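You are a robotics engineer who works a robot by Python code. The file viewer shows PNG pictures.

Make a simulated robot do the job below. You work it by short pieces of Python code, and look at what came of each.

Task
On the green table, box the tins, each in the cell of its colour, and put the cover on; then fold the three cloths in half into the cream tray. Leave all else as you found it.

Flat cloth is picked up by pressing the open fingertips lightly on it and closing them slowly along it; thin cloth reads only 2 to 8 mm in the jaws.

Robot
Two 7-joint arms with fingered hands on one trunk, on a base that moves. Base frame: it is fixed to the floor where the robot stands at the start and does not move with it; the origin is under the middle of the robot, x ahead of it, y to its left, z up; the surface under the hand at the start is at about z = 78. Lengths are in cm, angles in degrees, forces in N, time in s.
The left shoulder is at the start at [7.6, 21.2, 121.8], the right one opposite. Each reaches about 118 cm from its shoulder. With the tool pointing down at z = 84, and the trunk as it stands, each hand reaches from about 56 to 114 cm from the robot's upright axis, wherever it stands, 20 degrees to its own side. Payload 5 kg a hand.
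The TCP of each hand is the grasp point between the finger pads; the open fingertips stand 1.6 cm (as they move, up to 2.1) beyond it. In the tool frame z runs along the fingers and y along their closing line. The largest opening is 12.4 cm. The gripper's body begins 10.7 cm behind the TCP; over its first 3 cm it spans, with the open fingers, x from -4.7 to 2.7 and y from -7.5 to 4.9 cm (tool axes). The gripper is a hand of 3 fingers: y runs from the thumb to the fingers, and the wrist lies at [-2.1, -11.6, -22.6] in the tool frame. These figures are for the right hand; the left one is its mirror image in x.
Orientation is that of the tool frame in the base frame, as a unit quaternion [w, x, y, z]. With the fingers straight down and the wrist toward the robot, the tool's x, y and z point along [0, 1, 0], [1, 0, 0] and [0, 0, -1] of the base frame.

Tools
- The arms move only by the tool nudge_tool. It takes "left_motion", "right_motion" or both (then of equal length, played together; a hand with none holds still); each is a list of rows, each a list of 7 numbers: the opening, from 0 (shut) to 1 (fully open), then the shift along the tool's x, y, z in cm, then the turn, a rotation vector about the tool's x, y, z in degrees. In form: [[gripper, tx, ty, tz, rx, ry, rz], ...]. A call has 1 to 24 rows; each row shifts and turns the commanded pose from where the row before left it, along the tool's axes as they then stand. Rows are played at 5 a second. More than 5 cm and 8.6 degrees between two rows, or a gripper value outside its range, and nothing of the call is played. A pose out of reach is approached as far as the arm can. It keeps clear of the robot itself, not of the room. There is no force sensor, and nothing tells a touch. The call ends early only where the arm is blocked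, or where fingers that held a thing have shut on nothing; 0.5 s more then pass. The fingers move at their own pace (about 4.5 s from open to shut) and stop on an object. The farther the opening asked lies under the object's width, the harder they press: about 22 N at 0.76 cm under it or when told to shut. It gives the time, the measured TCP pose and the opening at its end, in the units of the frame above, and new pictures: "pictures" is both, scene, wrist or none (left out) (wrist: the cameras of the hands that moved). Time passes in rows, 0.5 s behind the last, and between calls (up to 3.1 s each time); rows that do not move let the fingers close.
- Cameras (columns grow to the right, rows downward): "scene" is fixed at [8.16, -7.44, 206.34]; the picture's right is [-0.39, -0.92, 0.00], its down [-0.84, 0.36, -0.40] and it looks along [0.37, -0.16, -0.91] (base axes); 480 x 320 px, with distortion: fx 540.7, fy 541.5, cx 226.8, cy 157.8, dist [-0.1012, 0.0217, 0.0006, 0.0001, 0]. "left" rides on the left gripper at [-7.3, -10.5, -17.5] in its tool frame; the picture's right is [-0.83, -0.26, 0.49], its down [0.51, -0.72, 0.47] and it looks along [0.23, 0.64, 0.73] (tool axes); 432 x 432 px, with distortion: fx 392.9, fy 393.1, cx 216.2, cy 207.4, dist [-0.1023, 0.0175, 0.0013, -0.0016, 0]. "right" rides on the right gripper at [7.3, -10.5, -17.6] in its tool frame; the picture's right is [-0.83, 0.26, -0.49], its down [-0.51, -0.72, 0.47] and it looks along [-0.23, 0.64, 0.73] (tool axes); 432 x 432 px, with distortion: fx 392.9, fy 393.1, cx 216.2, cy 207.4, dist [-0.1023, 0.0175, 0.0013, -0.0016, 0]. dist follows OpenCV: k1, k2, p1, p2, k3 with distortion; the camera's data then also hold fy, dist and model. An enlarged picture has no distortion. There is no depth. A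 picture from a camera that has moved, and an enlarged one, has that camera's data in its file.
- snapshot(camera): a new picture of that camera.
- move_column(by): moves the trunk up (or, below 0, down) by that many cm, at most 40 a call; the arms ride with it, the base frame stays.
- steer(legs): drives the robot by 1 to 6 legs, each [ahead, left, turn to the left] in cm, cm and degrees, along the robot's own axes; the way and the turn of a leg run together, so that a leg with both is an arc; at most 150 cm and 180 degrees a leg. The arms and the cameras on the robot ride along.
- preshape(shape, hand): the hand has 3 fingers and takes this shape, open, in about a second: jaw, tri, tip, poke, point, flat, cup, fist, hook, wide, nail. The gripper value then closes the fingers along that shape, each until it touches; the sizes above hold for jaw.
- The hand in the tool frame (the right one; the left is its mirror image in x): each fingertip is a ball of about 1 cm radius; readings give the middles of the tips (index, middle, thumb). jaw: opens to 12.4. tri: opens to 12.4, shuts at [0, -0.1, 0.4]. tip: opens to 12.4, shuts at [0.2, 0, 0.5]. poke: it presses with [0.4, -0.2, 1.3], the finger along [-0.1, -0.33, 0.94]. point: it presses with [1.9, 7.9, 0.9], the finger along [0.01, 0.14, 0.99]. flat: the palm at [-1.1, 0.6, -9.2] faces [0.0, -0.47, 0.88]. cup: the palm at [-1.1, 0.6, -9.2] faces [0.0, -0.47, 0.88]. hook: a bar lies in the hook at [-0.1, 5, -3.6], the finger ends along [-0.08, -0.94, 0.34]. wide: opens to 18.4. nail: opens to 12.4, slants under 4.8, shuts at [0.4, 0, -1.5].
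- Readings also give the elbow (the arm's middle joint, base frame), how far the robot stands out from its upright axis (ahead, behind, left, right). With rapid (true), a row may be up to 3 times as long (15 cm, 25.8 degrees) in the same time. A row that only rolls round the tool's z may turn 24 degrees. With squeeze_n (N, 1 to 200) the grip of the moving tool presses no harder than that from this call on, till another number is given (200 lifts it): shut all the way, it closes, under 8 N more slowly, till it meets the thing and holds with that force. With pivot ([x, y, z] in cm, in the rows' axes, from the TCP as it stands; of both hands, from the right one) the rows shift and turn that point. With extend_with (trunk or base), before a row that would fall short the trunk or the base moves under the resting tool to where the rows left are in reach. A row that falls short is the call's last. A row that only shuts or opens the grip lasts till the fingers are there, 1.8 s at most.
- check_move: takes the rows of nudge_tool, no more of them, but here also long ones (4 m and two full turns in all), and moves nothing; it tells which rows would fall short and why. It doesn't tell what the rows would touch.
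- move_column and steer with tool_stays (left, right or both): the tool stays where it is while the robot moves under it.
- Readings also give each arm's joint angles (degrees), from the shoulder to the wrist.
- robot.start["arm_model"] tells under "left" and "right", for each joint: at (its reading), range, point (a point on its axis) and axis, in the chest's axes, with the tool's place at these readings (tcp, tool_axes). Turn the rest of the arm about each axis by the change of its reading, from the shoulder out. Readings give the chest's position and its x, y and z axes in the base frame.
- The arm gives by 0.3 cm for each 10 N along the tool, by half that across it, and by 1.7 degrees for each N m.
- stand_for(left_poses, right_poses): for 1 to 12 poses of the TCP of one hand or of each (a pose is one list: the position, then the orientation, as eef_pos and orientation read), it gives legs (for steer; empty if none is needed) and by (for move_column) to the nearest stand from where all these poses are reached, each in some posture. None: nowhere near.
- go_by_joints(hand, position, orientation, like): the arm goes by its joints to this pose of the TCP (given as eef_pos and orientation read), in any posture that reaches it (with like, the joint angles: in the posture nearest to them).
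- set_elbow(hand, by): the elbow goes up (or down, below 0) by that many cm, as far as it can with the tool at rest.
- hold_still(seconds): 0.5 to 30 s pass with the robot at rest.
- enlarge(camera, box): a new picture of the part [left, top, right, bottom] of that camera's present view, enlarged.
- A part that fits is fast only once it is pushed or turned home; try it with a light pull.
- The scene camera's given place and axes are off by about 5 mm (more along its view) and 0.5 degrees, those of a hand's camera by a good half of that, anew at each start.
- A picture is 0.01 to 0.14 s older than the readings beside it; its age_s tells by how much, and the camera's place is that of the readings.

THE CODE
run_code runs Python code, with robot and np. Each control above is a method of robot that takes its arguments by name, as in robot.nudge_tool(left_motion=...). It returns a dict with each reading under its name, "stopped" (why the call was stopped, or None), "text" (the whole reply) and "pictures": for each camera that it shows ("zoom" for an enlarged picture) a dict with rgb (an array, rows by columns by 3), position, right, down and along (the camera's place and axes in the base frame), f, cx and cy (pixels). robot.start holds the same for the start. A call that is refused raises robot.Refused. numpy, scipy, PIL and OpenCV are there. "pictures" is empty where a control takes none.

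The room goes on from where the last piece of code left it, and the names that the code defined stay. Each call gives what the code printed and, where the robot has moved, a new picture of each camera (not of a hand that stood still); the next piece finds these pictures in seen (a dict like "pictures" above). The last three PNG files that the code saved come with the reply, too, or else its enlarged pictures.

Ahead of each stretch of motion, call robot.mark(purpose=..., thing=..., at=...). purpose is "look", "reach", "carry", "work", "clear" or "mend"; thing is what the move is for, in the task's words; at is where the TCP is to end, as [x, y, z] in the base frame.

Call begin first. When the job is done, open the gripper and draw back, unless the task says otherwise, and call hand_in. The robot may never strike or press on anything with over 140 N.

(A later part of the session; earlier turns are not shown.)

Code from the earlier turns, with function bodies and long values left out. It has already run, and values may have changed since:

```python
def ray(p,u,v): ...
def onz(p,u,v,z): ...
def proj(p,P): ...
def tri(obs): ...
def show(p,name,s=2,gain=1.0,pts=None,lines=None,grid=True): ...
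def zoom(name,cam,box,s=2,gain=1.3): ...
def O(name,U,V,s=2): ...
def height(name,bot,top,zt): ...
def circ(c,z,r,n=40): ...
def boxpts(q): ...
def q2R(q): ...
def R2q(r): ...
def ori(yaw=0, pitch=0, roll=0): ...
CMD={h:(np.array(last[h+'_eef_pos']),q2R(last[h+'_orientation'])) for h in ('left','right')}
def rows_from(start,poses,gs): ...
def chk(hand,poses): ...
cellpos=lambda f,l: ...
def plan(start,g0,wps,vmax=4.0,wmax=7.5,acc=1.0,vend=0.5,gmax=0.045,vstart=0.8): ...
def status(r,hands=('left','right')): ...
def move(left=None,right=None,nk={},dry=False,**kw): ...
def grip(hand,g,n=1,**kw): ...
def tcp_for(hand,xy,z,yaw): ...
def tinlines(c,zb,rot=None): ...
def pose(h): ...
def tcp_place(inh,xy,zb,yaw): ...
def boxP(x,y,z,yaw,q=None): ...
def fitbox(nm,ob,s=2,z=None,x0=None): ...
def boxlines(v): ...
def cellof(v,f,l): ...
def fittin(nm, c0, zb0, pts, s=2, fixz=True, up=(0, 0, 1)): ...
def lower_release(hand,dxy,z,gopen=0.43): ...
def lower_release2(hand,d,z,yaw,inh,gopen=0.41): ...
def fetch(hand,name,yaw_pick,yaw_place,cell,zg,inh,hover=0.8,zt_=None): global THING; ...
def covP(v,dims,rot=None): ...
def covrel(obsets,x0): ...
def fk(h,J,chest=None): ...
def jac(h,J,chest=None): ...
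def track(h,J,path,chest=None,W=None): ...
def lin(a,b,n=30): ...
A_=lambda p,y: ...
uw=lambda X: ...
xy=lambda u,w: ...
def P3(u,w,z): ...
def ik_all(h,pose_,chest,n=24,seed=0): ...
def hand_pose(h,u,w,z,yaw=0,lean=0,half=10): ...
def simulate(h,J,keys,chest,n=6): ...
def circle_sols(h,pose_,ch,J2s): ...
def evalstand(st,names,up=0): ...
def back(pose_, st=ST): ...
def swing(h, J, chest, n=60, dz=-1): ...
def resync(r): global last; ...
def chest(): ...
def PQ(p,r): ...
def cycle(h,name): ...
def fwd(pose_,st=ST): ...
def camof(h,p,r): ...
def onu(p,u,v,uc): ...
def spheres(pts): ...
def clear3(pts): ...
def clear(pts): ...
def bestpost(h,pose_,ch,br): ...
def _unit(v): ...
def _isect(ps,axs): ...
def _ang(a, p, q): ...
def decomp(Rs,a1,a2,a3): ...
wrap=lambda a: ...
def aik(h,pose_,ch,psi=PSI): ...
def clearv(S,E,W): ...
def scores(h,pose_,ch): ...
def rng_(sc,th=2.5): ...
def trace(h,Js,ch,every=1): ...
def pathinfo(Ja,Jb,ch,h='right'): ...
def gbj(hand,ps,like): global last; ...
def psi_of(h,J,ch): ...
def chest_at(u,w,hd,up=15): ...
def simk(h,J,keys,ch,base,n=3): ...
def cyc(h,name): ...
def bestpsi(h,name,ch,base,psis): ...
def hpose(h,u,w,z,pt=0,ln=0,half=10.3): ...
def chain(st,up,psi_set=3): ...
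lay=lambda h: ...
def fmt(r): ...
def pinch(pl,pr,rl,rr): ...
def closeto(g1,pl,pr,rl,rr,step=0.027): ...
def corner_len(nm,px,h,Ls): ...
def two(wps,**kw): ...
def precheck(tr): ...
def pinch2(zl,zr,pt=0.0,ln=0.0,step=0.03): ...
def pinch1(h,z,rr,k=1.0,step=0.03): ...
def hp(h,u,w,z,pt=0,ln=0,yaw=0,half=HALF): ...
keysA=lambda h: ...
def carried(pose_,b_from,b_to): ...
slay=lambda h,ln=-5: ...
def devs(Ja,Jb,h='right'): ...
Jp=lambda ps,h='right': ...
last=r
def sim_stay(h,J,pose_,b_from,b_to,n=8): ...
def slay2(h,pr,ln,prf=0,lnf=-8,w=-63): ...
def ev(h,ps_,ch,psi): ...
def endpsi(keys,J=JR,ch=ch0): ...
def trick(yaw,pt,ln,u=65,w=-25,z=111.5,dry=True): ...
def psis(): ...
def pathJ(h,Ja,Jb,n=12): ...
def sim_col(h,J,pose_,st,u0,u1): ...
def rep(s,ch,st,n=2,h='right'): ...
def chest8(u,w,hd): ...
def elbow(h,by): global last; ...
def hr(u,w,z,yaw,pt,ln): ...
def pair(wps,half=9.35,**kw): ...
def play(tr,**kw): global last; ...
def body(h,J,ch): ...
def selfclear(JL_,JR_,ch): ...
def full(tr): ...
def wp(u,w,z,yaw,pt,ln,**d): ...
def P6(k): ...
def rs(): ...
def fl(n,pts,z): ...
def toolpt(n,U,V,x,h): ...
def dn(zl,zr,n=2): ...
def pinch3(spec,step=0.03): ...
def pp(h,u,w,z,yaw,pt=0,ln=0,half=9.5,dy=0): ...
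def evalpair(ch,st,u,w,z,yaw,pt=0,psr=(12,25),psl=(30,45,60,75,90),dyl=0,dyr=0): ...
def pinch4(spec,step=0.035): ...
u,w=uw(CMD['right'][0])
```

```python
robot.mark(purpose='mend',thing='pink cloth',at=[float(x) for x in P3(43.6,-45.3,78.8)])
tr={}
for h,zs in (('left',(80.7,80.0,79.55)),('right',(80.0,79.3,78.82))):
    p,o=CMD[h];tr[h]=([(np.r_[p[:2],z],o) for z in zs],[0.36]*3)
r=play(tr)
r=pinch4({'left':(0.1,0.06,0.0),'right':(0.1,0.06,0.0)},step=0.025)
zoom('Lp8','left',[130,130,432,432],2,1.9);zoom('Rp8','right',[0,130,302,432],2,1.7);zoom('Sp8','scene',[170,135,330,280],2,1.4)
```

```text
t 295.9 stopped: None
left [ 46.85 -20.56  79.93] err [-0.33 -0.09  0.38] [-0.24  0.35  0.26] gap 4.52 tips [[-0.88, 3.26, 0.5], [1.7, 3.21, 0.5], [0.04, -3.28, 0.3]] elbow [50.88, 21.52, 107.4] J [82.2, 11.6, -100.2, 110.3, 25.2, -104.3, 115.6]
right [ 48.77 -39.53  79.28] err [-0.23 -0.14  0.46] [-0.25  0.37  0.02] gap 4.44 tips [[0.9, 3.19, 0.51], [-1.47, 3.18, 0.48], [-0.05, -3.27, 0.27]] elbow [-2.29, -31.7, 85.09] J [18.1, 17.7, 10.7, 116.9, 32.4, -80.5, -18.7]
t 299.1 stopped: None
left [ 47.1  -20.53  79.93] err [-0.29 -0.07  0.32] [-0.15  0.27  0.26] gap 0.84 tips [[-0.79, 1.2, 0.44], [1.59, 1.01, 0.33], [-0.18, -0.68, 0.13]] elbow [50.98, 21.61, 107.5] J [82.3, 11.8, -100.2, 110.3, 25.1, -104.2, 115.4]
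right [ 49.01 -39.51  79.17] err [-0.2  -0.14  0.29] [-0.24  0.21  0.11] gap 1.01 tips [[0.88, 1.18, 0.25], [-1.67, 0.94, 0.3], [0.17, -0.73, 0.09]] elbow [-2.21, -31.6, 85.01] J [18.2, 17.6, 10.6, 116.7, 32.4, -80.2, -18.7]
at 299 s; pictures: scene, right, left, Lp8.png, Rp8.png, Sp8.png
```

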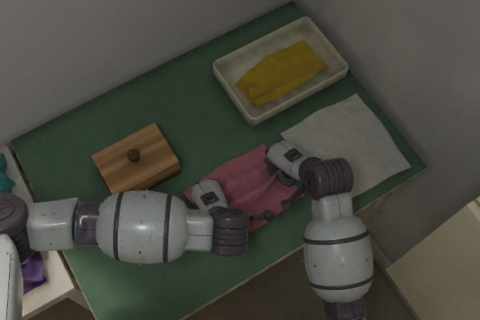

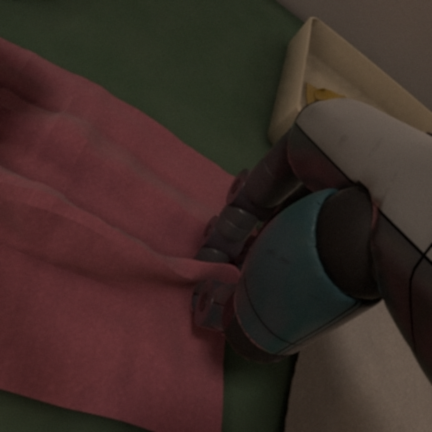

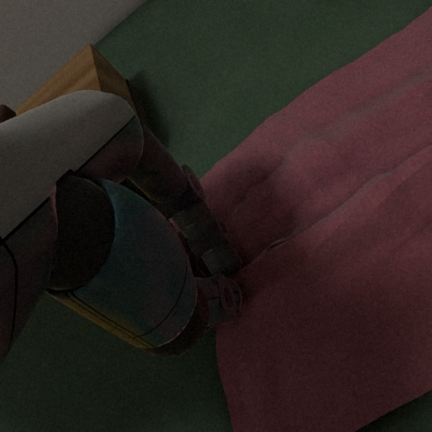

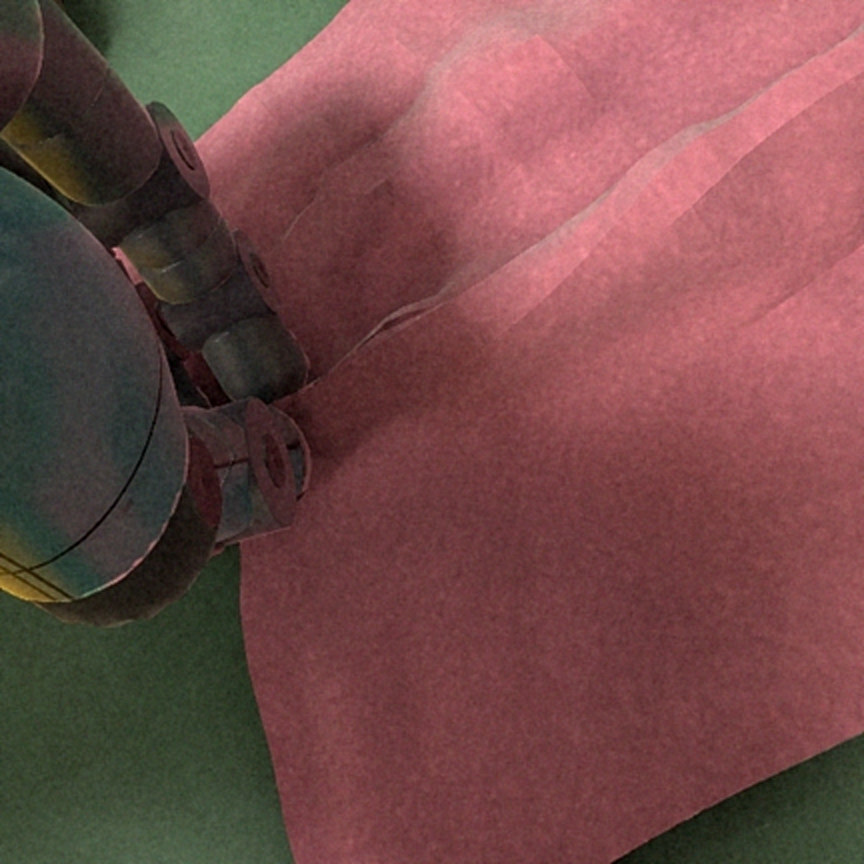

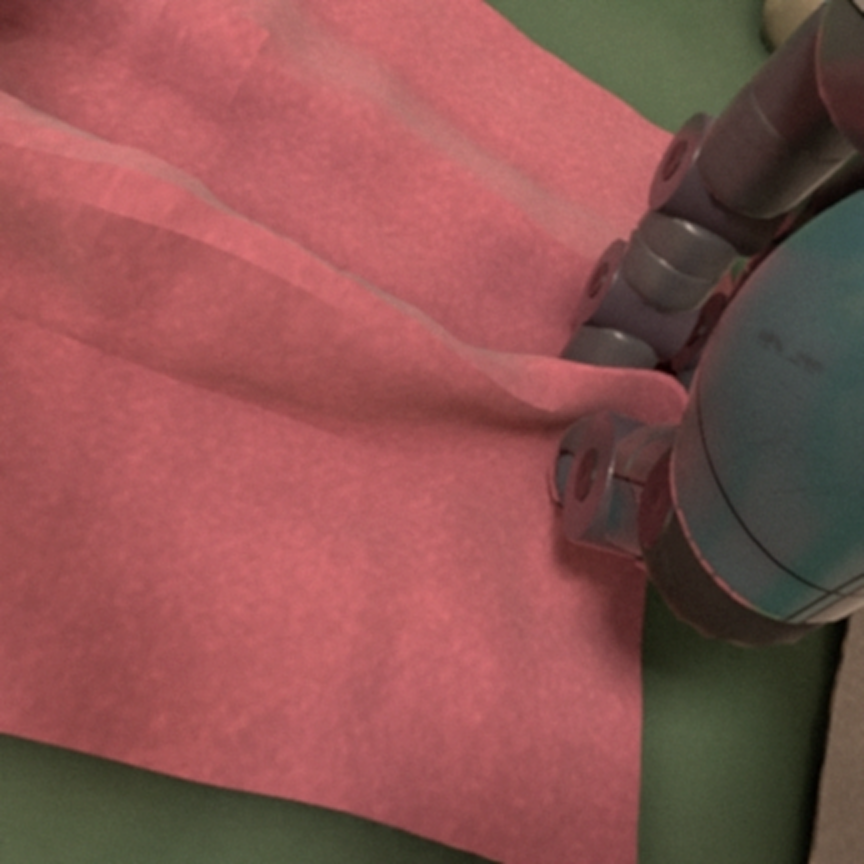

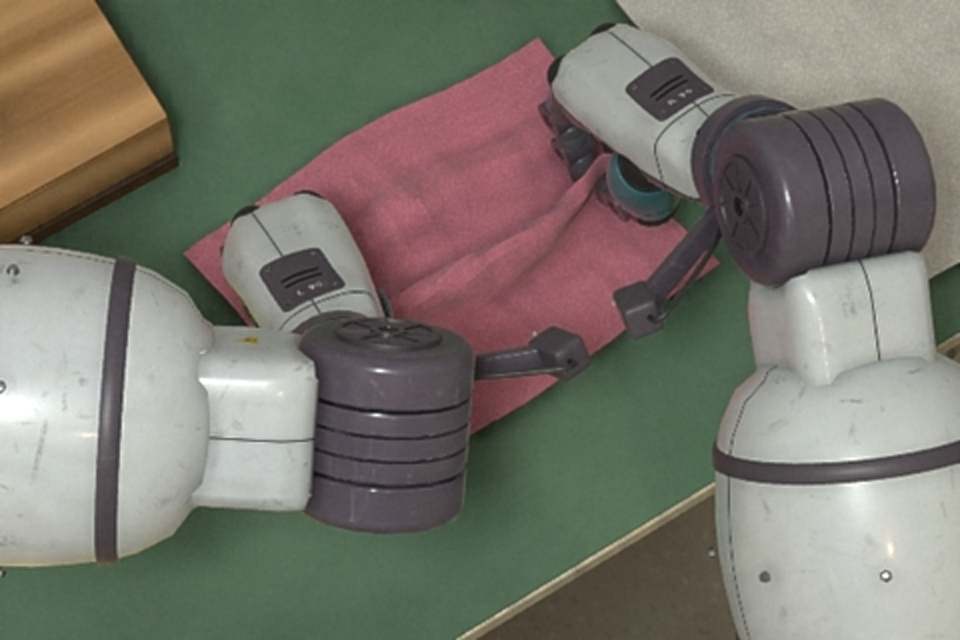

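```python
print('near edge L',fl('Lp8',[(615,862),(860,735)],78.6),'R',fl('Rp8',[(0,735),(300,800),(490,860)],77.9),'far L',fl('Lp8',[(197,143),(350,2)],78.6),'R',fl('Rp8',[(487,2),(670,132)],77.9))
print([np.r_[uw(CMD[h][0]),CMD[h][0][2]].round(1) for h in CMD])
tr=move(left=[wp(44.5,-26.4,85,-4,4,0,rad=2,v=1.0),wp(48,-27.5,95,-6,12,-3,rad=5),wp(69,-38,99,-9,8,-6,rad=10),wp(76.3,-53.6,96.5,-11,4,-6)],
 right=[wp(43.8,-45.3,84.3,-1,3,0,rad=2,v=1.0),wp(47.2,-46.4,94.3,-4,6,0,rad=5),wp(68.2,-56.9,98.3,-8,3,0,rad=10),wp(75.5,-72.5,95.8,-9,2,-2)],vmax=2.8,wmax=4.5,acc=0.35,vstart=0.4,dry=True);full(tr)
```

```text
near edge L [(35.1, -29.2), (35.2, -33.2)] R [(35.3, -37.9), (35.9, -42.3), (36.1, -45.6)] far L [(53.3, -27.7), (54.3, -33.1)] R [(53.7, -39.0), (53.2, -44.8)]
[array([ 44.4, -26.3,  79.6]), array([ 43.8, -45.3,  78.9])]
rows 29
left err 0.02 clear [30.8 31.3 18.8] lim [ 71.  11.  47.  26. 124.   5.  56.] end psi 80 elbow [50. -5.] 122.0
right err 0.02 clear [5.6 5.2 9.6] lim [ 84.  40. 135.  21. 130.  23. 145.] end psi 12 elbow [ 28. -46.] 109.0
self (Lcam-Rarm,Rcam-Larm,cams,arms) min [4.6 6.6 0.1 8.4] end [4.6 7.3 2.1 8.4]
every row is in reach
at 299 s; pictures: scene
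```

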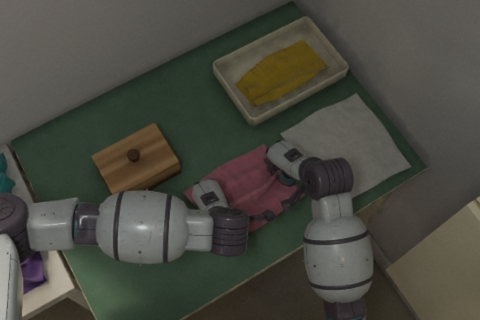

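```python
tr=move(left=[wp(44.5,-26.4,85,-4,5,0,rad=2,v=1.0),wp(50,-28.5,96,-6,14,-3)],right=[wp(43.8,-45.3,84.3,-1,3,0,rad=2,v=1.0),wp(49.2,-47.4,95.3,-4,6,0)],vmax=2.4,wmax=4.5,acc=0.35,vstart=0.4,vend=1.0,dry=True)
robot.mark(purpose='carry',thing='pink cloth',at=[float(x) for x in P3(75.5,-72.5,95.8)])
r=play(tr);rs()
zoom('Lp9','left',[130,130,432,432],2,1.9);zoom('Rp9','right',[0,130,302,432],2,1.7);zoom('Sp9','scene',[150,80,350,240],2,1.4)
```

```text
rows 14
t 302.4 stopped: None
left [ 52.98 -21.95  96.23] err [-0.24 -0.03  0.23] [-0.15  0.23  0.43] gap 0.0 tips [[-0.88, 1.14, 0.57], [1.5, 0.71, 0.33], [-0.09, -0.73, 0.19]] elbow [54.78, 21.11, 116.61] J [94.0, 12.3, -95.5, 117.7, 24.0, -110.9, 112.6]
right [ 54.7  -40.89  95.53] err [-0.12 -0.13  0.23] [ 0.08 -0.08 -0.05] gap 0.38 tips [[0.86, 1.19, 0.48], [-1.63, 0.81, 0.32], [0.09, -0.59, 0.19]] elbow [8.5, -36.11, 87.6] J [33.0, 20.1, 11.0, 121.2, 34.0, -93.2, -9.9]
{'left': np.float64(81.4), 'right': np.float64(17.4)} clear [28.8  6.3 15.2] self [ 6.3  7.2  1.9 11.6]
at 303 s; pictures: scene, right, left, Lp9.png, Rp9.png, Sp9.png
```

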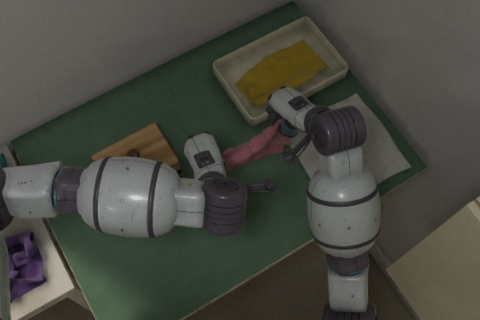

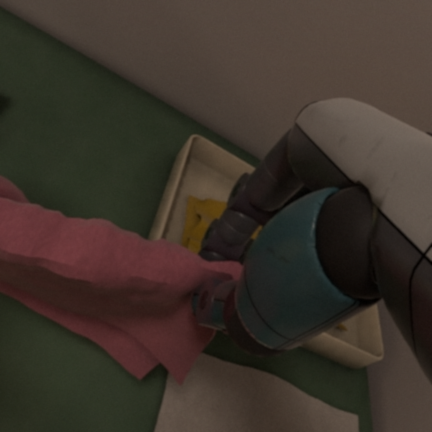

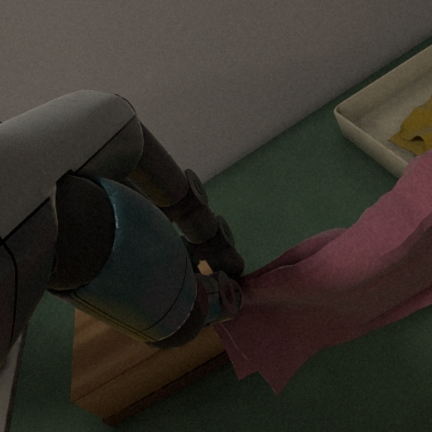

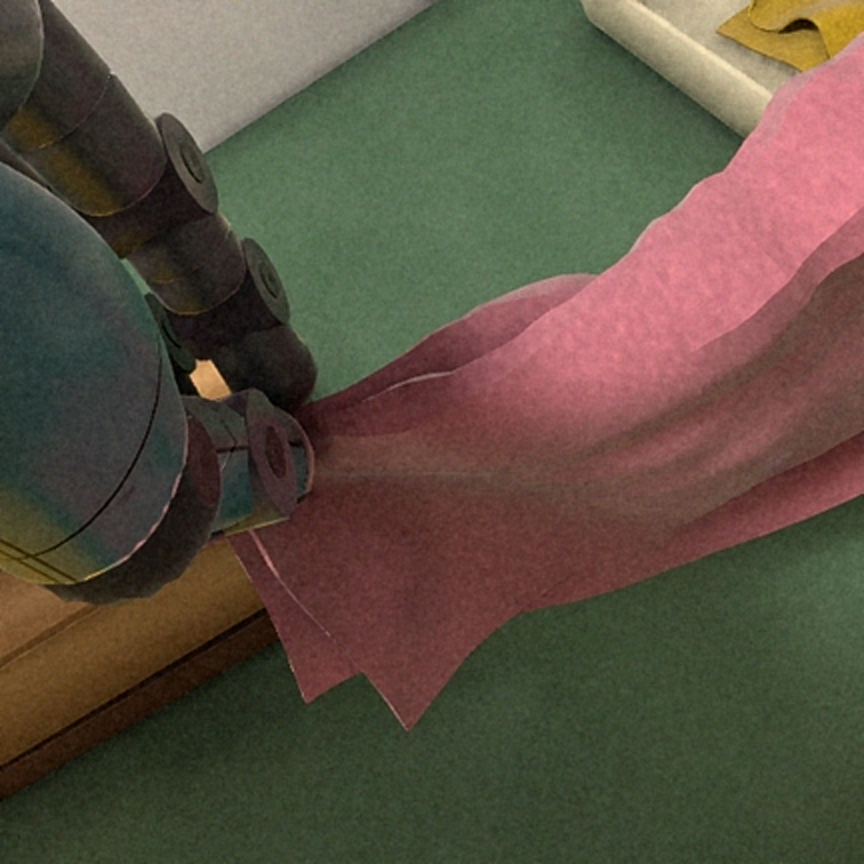

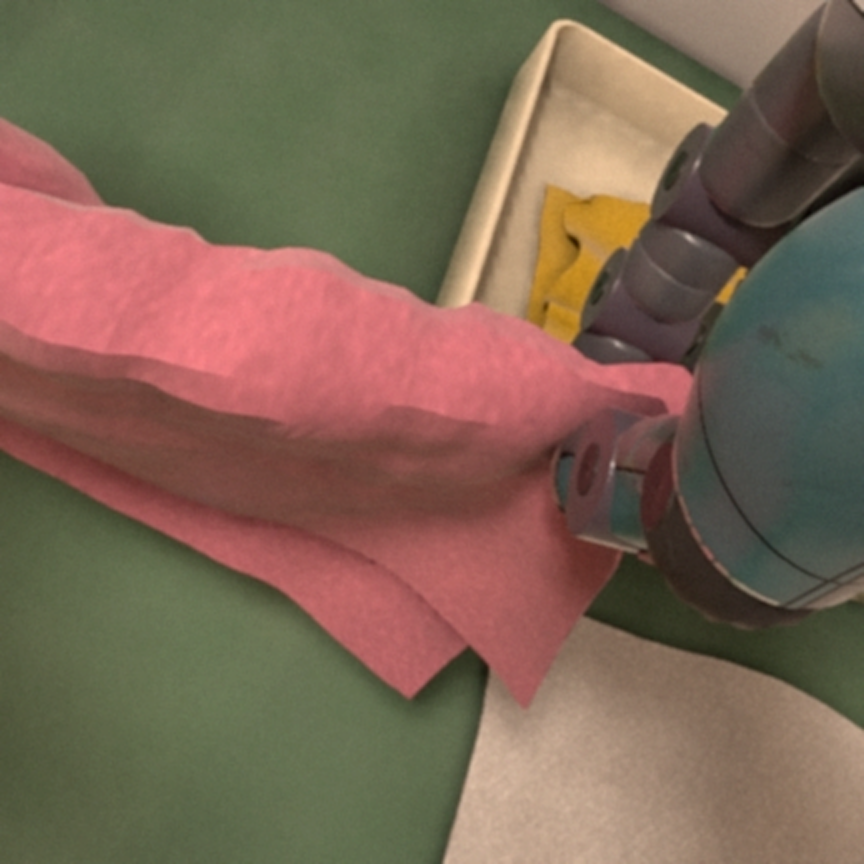

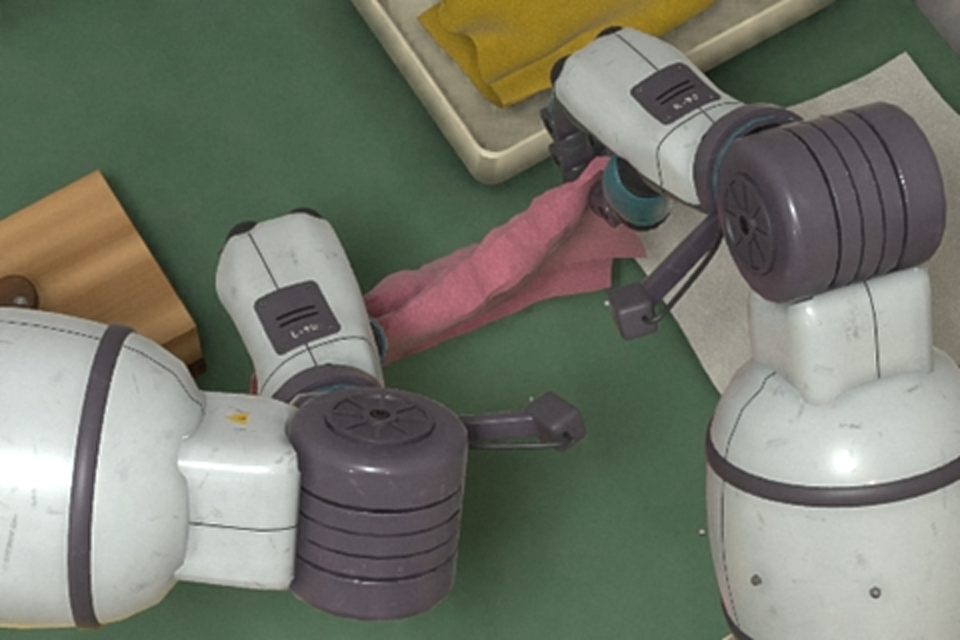

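```python
for nm,o in dict(nearR=[O('Rp9',528,708),O('Sp9',645,258)],farR=[O('Rp9',411,698),O('Sp9',610,285)]).items():
    X,e=tri(o);print(nm,uw(X).round(1),X[2].round(1),np.round(e,2))
tr=move(left=[wp(69,-38,98.5,-9,10,-6,rad=10),wp(76.3,-53.7,97.2,-11,6,-6)],right=[wp(68.2,-56.6,97.8,-8,3,0,rad=10),wp(75.5,-72.4,96.5,-9,2,-2)],vmax=2.8,wmax=4.5,acc=0.3,vstart=0.6,dry=True);full(tr)
r=play(tr);rs()
zoom('Lp10','left',[130,100,432,402],2,1.9);zoom('Rp10','right',[0,130,302,432],2,1.7);zoom('Sp10','scene',[200,0,380,120],2,1.4)
```

```text
nearR [ 49.9 -53.2] 79.8 [0.57 0.57]
farR [ 61.2 -61. ] 44.8 [0.68 0.68]
rows 20
left err 0.02 clear [30.9 32.6 29.9] lim [ 71.  11.  51.  27. 126.   6.  60.] end psi 81 elbow [50. -5.] 122.0
right err 0.01 clear [5.7 5.3 9.5] lim [ 93.  43. 137.  24. 131.  22. 145.] end psi 12 elbow [ 28. -47.] 109.0
self (Lcam-Rarm,Rcam-Larm,cams,arms) min [4.1 7.1 2.  7.9] end [4.1 7.1 2.2 7.9]
every row is in reach

t 308.5 stopped: None
left [ 82.35 -43.5   97.31] err [-0.15  0.07  0.11] [0.01 0.14 0.27] gap 0.0 tips [[-0.88, 1.14, 0.57], [1.5, 0.71, 0.33], [-0.09, -0.73, 0.19]] elbow [50.31, 1.89, 121.4] J [99.0, -11.5, -85.3, 45.3, 37.4, -67.1, 77.4]
right [ 84.11 -62.24  96.58] err [ 0.02 -0.02  0.08] [ 0.01  0.11 -0.05] gap 0.38 tips [[0.86, 1.19, 0.48], [-1.63, 0.81, 0.32], [0.09, -0.59, 0.19]] elbow [33.7, -42.62, 109.09] J [77.4, 21.9, -0.5, 49.0, 27.9, -71.2, -26.6]
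{'left': np.float64(79.3), 'right': np.float64(12.3)} clear [ 5.6  9.  22.1] self [4.1 7.2 2.3 7.9]
at 309 s; pictures: scene, right, left, Lp10.png, Rp10.png, Sp10.png
```

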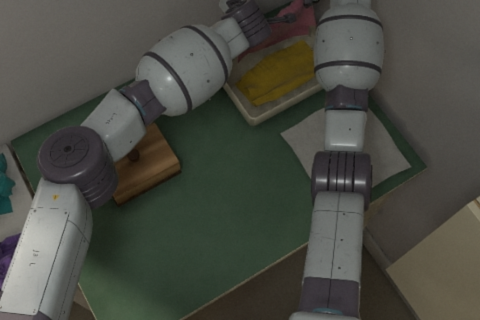

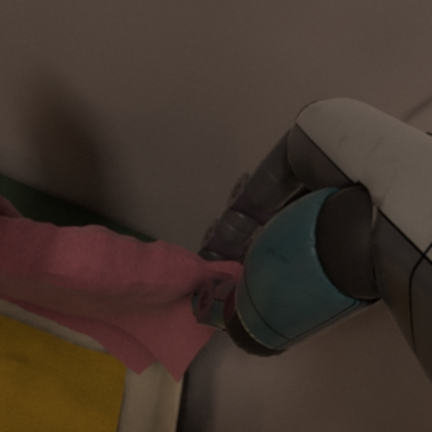

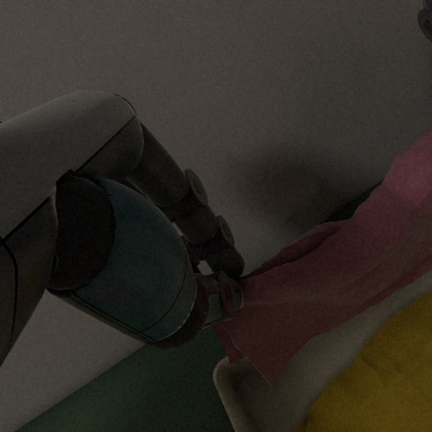

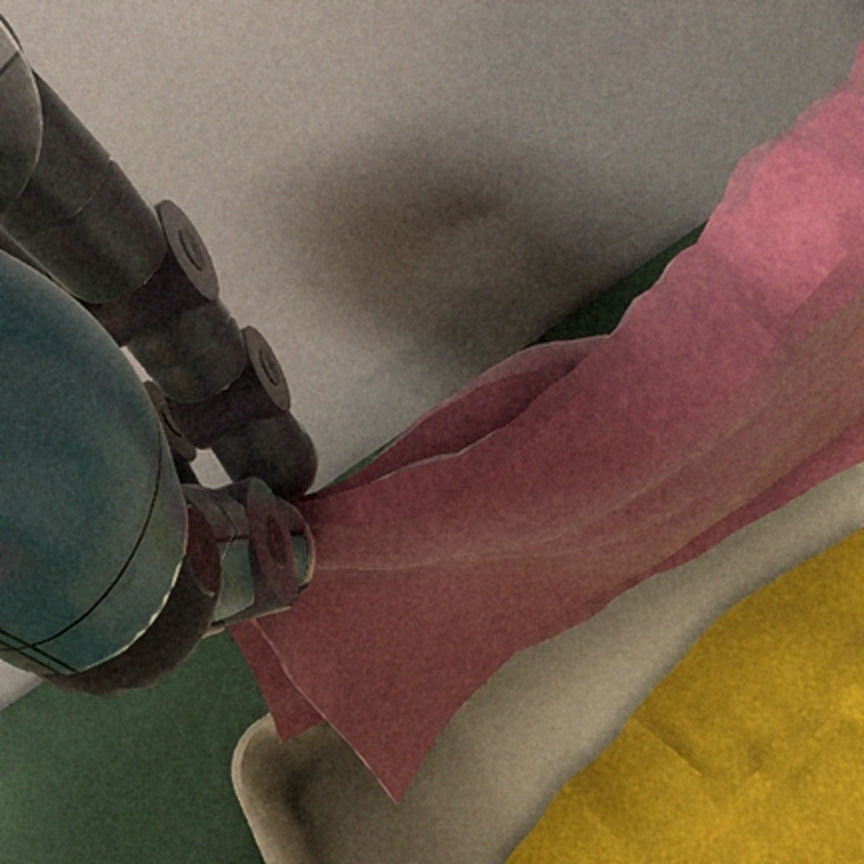

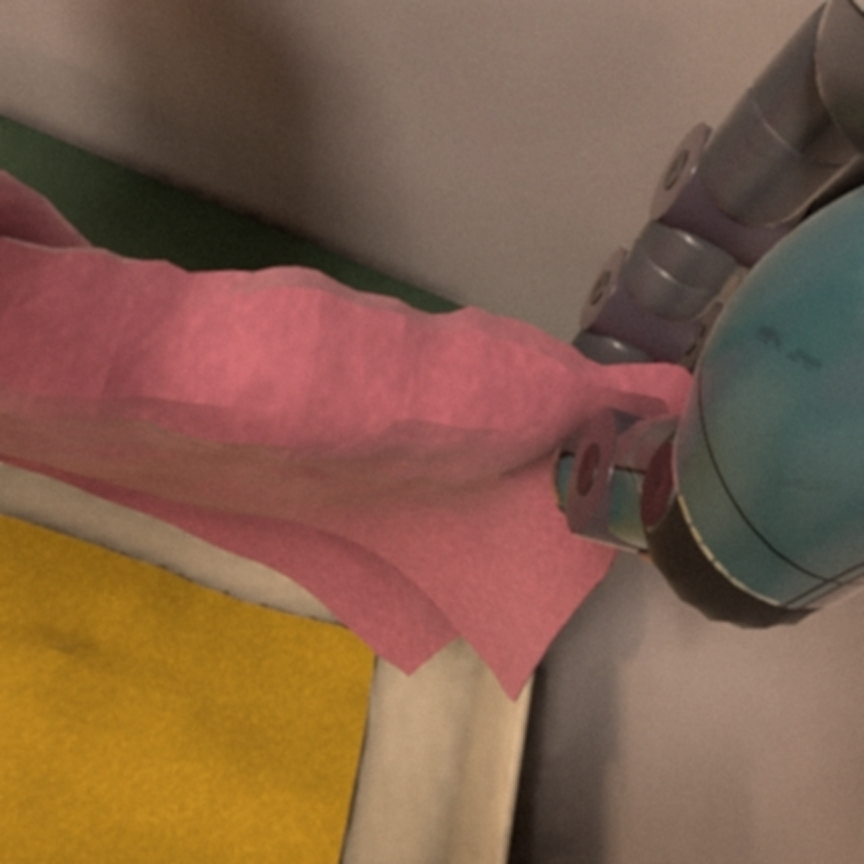

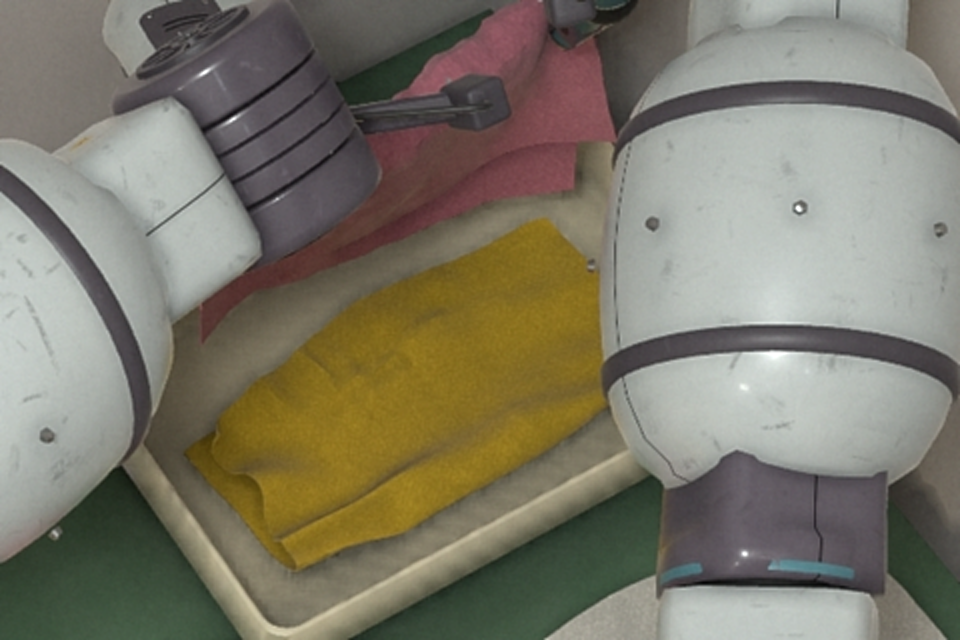

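```python
tr=move(left=[wp(78.0,-53.8,94.5,-11,5,-6,rad=1.2),wp(77.8,-53.8,92.8,-11,5,-6,rad=1),wp(67.3,-53.8,83.6,-14,6,-6)],right=[wp(77.2,-72.5,93.8,-9,2,-3,rad=1.2),wp(77.0,-72.5,92.1,-9,2,-3,rad=1),wp(66.5,-72.5,82.9,-15,2,-1)],vmax=1.2,wmax=3.0,acc=0.25,vstart=0.5,dry=True);full(tr)
robot.mark(purpose='work',thing='pink cloth',at=[float(x) for x in tr['right'][0][-1][0]])
r=play(tr);rs()
zoom('Sp11','scene',[200,10,380,130],2)
zoom('Lp11','left',[132,60,432,360],2,2.0);zoom('Rp11','right',[0,80,282,362],2,1.9)
```

```text
rows 18
left err 0.02 clear [30.7 38.4 21. ] lim [ 71.   9.  55.  35. 126.  49.  85.] end psi 79 elbow [48. -3.] 114.0
right err 0.02 clear [ 5.8  2.8 12.6] lim [ 92.  44. 142.  41. 135.  45. 143.] end psi 16 elbow [ 19. -45.] 98.0
self (Lcam-Rarm,Rcam-Larm,cams,arms) min [3.9 6.7 1.8 7.6] end [3.9 6.7 2.7 7.6]
every row is in reach

t 313.3 stopped: None
left [ 73.4  -44.72  83.69] err [-0.19  0.09  0.09] [-0.08  0.05  0.18] gap 0.0 tips [[-0.88, 1.14, 0.57], [1.5, 0.71, 0.33], [-0.09, -0.73, 0.19]] elbow [48.52, 3.01, 114.22] J [90.0, -10.7, -93.0, 53.0, 29.7, -65.0, 88.4]
right [ 75.12 -63.48  83.06] err [-0.05 -0.02  0.16] [-0.09  0.08  0.5 ] gap 0.38 tips [[0.86, 1.19, 0.48], [-1.63, 0.81, 0.32], [0.09, -0.59, 0.19]] elbow [24.51, -42.21, 98.71] J [59.0, 23.7, 4.3, 61.5, 29.0, -66.3, -22.3]
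{'left': np.float64(80.2), 'right': np.float64(16.3)} clear [ 6.5  2.7 12.8] self [3.9 6.9 2.8 7.6]
at 313 s; pictures: scene, right, left, Sp11.png, Lp11.png, Rp11.png
```

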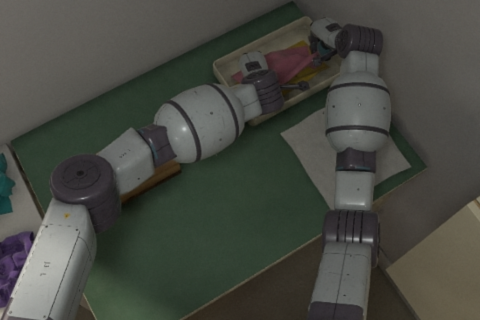

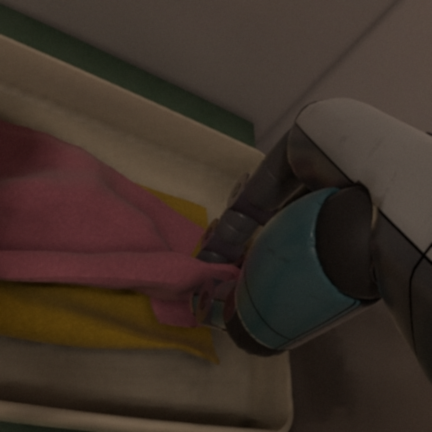

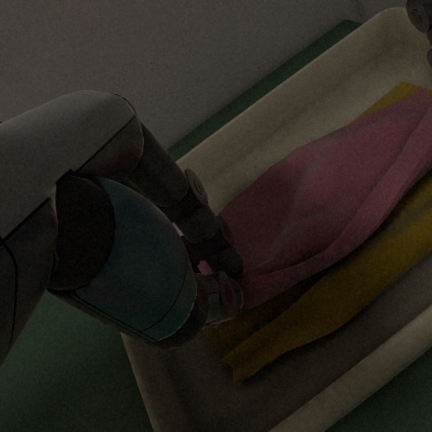

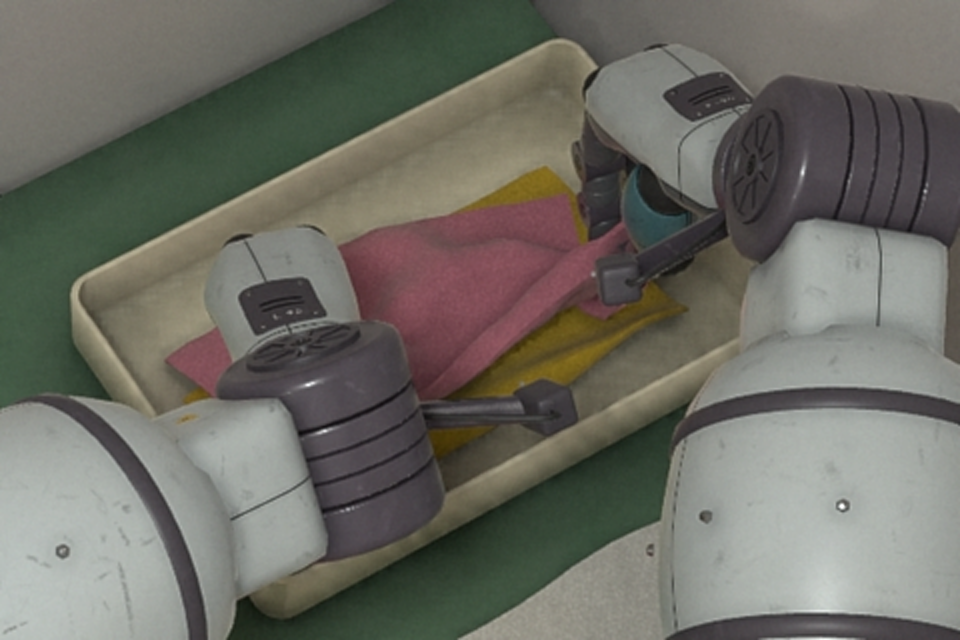

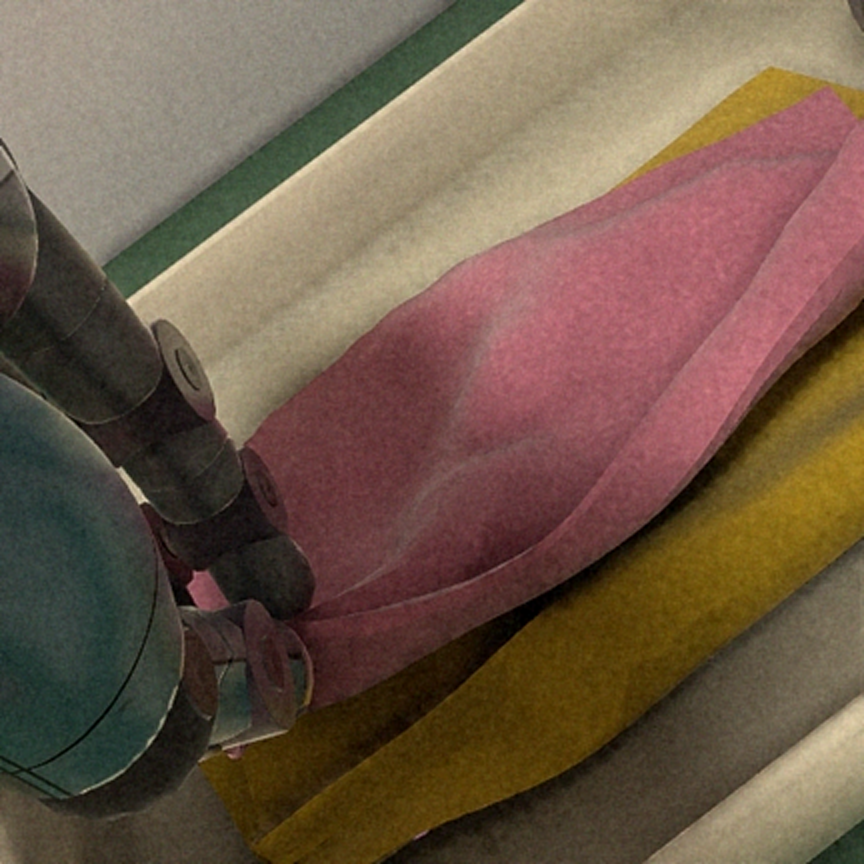

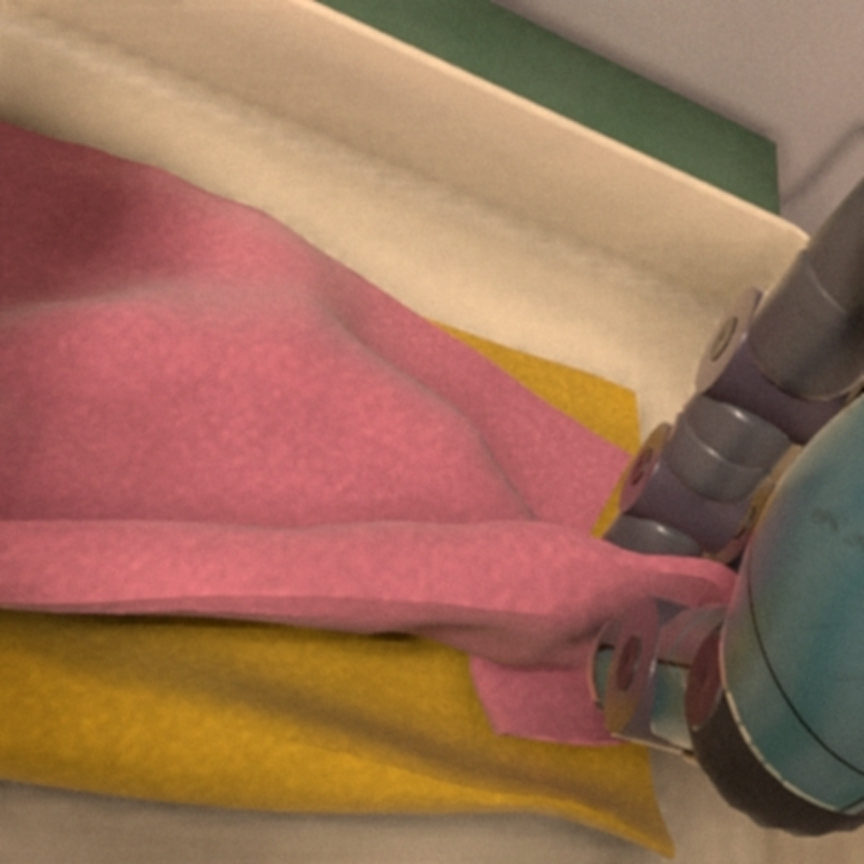

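```python
tr=move(left=[wp(72,-53.8,91,-13,5,-6,rad=3),wp(70,-53.8,96.5,-17,4,-8,rad=2.5),wp(65.3,-53.8,95.2,-24,2,-11)],right=[wp(71.2,-72.5,90.3,-13,2,-1,rad=3),wp(69.2,-72.5,95.8,-17,0,0,rad=2.5),wp(64.5,-72.5,94.5,-25,-4,2)],vmax=1.8,wmax=3.0,acc=0.3,vstart=0.5,dry=True);full(tr)
zoom('Lp11b','left',[190,290,310,380],2,2.2)
```

```text
rows 14
left err 0.02 clear [31.1 38.8 21.5] lim [ 73.  12.  54.  48. 124.  48.  84.] end psi 78 elbow [53.  1.] 119.0
right err 0.02 clear [ 6.1  2.5 12.9] lim [102.  46. 143.  56. 135.  32. 150.] end psi 15 elbow [ 21. -47.] 102.0
self (Lcam-Rarm,Rcam-Larm,cams,arms) min [3.9 6.7 2.4 7.6] end [ 5.1  9.1  6.6 11.6]
every row is in reach
at 313 s; pictures: scene, Lp11b.png
```

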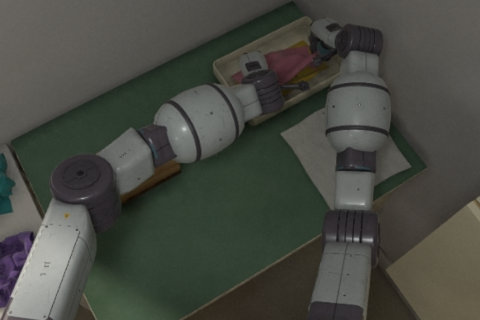

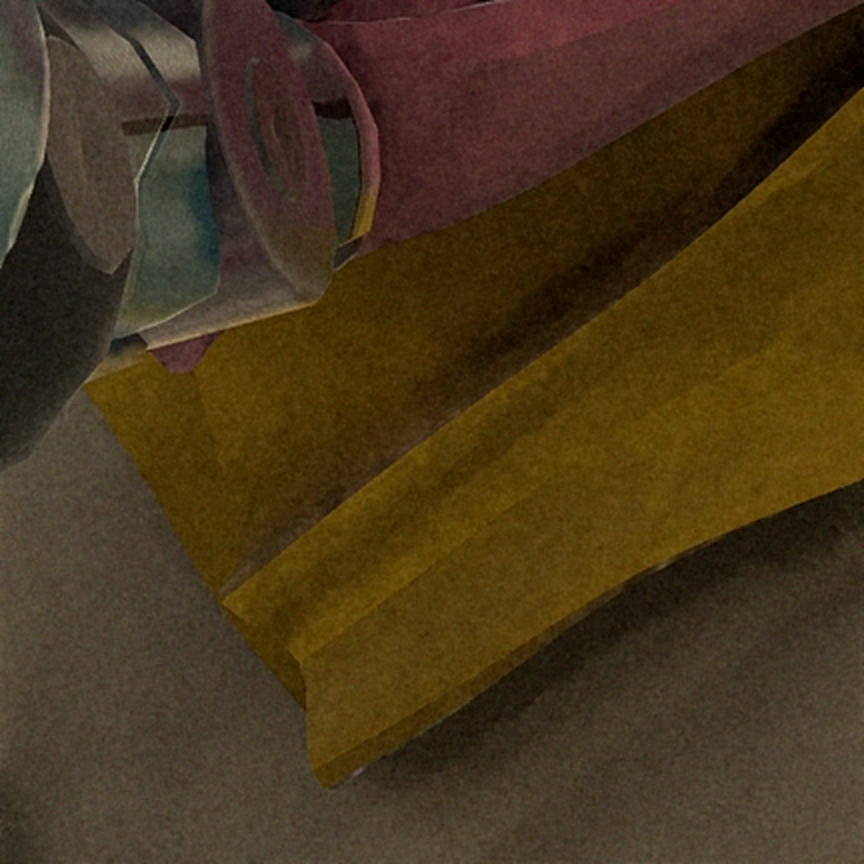

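```python
robot.mark(purpose='mend',thing='pink cloth',at=[float(x) for x in tr['right'][0][-1][0]])
r=play(tr);rs()
zoom('Sp12','scene',[200,10,380,130],2)
zoom('Lp12','left',[130,100,432,402],2,1.9);zoom('Rp12','right',[0,130,302,432],2,1.7)
```

```text
t 316.6 stopped: None
left [ 71.45 -44.99  95.4 ] err [-0.16  0.08  0.2 ] [-0.04  0.49  0.26] gap 0.0 tips [[-0.88, 1.14, 0.57], [1.5, 0.71, 0.33], [-0.09, -0.73, 0.19]] elbow [52.41, 7.88, 118.7] J [95.8, -3.7, -85.8, 66.2, 40.7, -65.6, 77.6]
right [ 73.22 -63.79  94.68] err [ 0.03 -0.07  0.18] [-0.09  0.42  0.19] gap 0.38 tips [[0.86, 1.19, 0.48], [-1.63, 0.81, 0.32], [0.09, -0.59, 0.19]] elbow [26.7, -43.91, 101.99] J [64.5, 25.2, 4.5, 68.9, 22.7, -83.7, -7.7]
{'left': np.float64(77.9), 'right': np.float64(14.7)} clear [ 6.5  2.7 15.5] self [ 5.   9.3  6.8 11.6]
at 317 s; pictures: scene, right, left, Sp12.png, Lp12.png, Rp12.png
```

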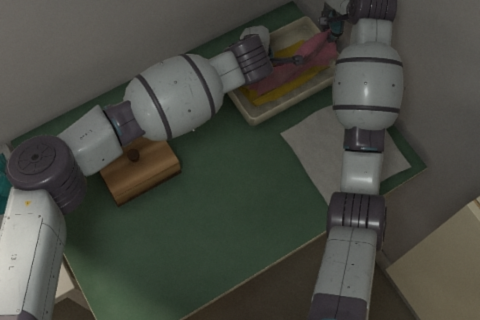

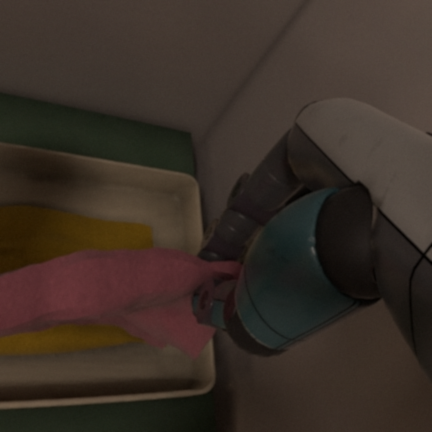

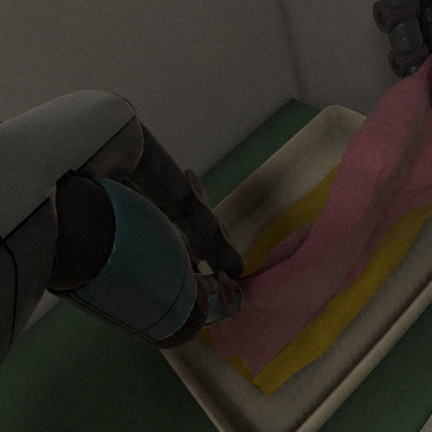

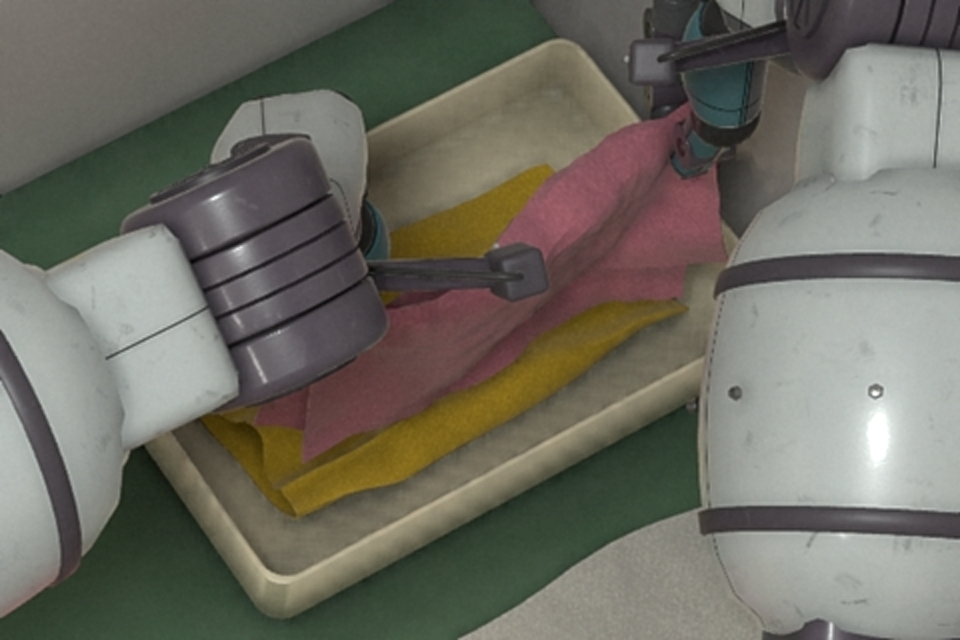

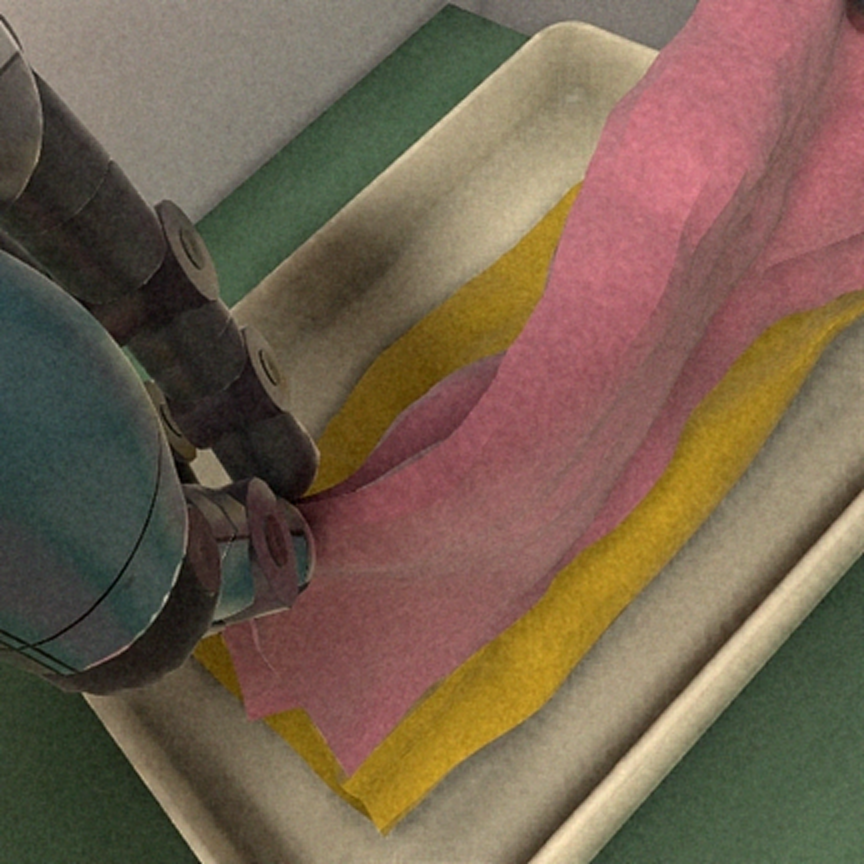

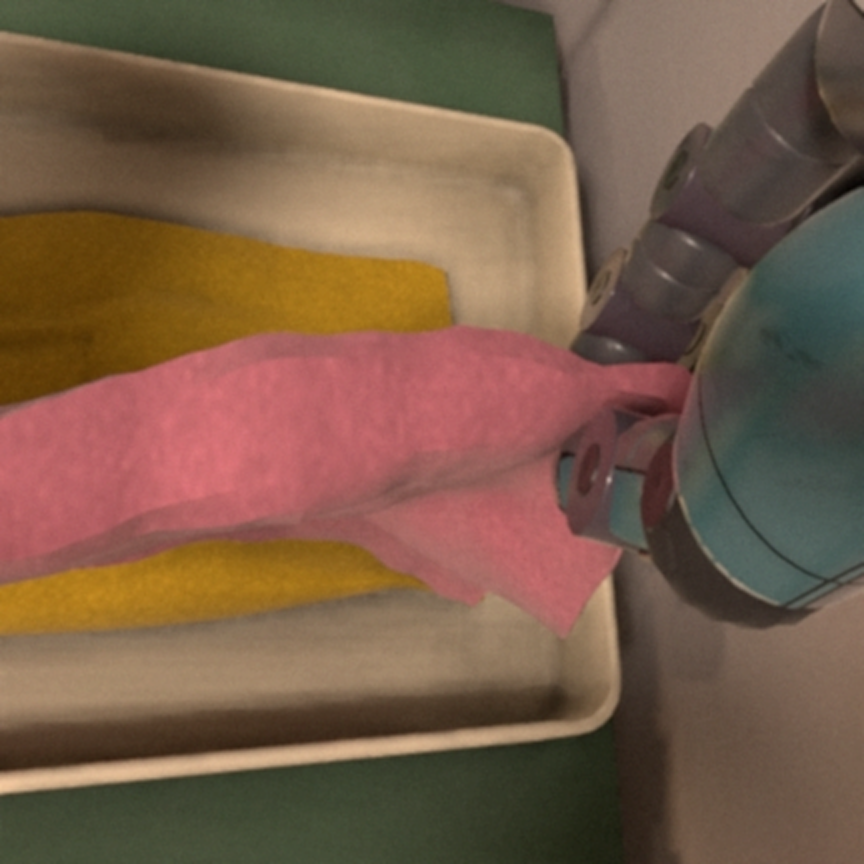

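```python
tr=move(left=[wp(66.3,-53.8,93.2,-22,2,-11,rad=1),wp(74.8,-53.8,83.8,-15,2,-10)],right=[wp(65.5,-72.5,92.5,-22,-4,1,rad=1),wp(74.0,-72.5,83.1,-9,-4,-3)],vmax=1.2,wmax=3.0,acc=0.25,vstart=0.5,dry=True);full(tr)
```

```text
rows 15
left err 0.02 clear [32.7 40.9 21.7] lim [ 75.  10.  59.  35. 124.  50.  93.] end psi 77 elbow [47. -5.] 115.0
right err 0.02 clear [ 5.6  2.8 15.3] lim [ 94.  43. 142.  33. 138.  32. 141.] end psi 13 elbow [ 29. -45.] 108.0
self (Lcam-Rarm,Rcam-Larm,cams,arms) min [4.6 8.5 4.1 9. ] end [4.8 8.5 4.1 9. ]
every row is in reach
at 317 s; pictures: scene
```

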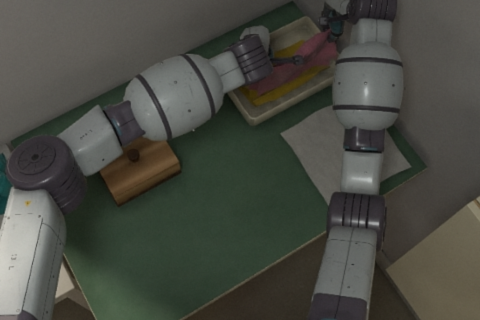

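```python
robot.mark(purpose='work',thing='pink cloth',at=[float(x) for x in tr['right'][0][-1][0]])
r=play(tr);rs()
zoom('Sp13','scene',[200,10,380,130],2)
zoom('Lp13','left',[130,130,432,432],2,2.0);zoom('Rp13','right',[0,130,302,432],2,1.9)
```

```text
t 320.8 stopped: None
left [ 80.9  -43.76  83.91] err [-0.13  0.1   0.11] [-0.09  0.38  0.27] gap 0.0 tips [[-0.88, 1.14, 0.57], [1.5, 0.71, 0.33], [-0.09, -0.73, 0.19]] elbow [47.8, 1.31, 114.81] J [90.2, -12.9, -86.6, 37.3, 37.9, -53.5, 74.4]
right [ 82.57 -62.52  83.19] err [-0.04 -0.01  0.09] [0.12 0.26 0.37] gap 0.38 tips [[0.86, 1.19, 0.48], [-1.63, 0.81, 0.32], [0.09, -0.59, 0.19]] elbow [34.09, -41.41, 108.51] J [76.7, 20.4, -2.0, 34.6, 26.7, -62.0, -31.5]
{'left': np.float64(76.1), 'right': np.float64(13.4)} clear [ 5.5 10.  21.5] self [5.  8.7 4.3 9.2]
at 321 s; pictures: scene, right, left, Sp13.png, Lp13.png, Rp13.png
```

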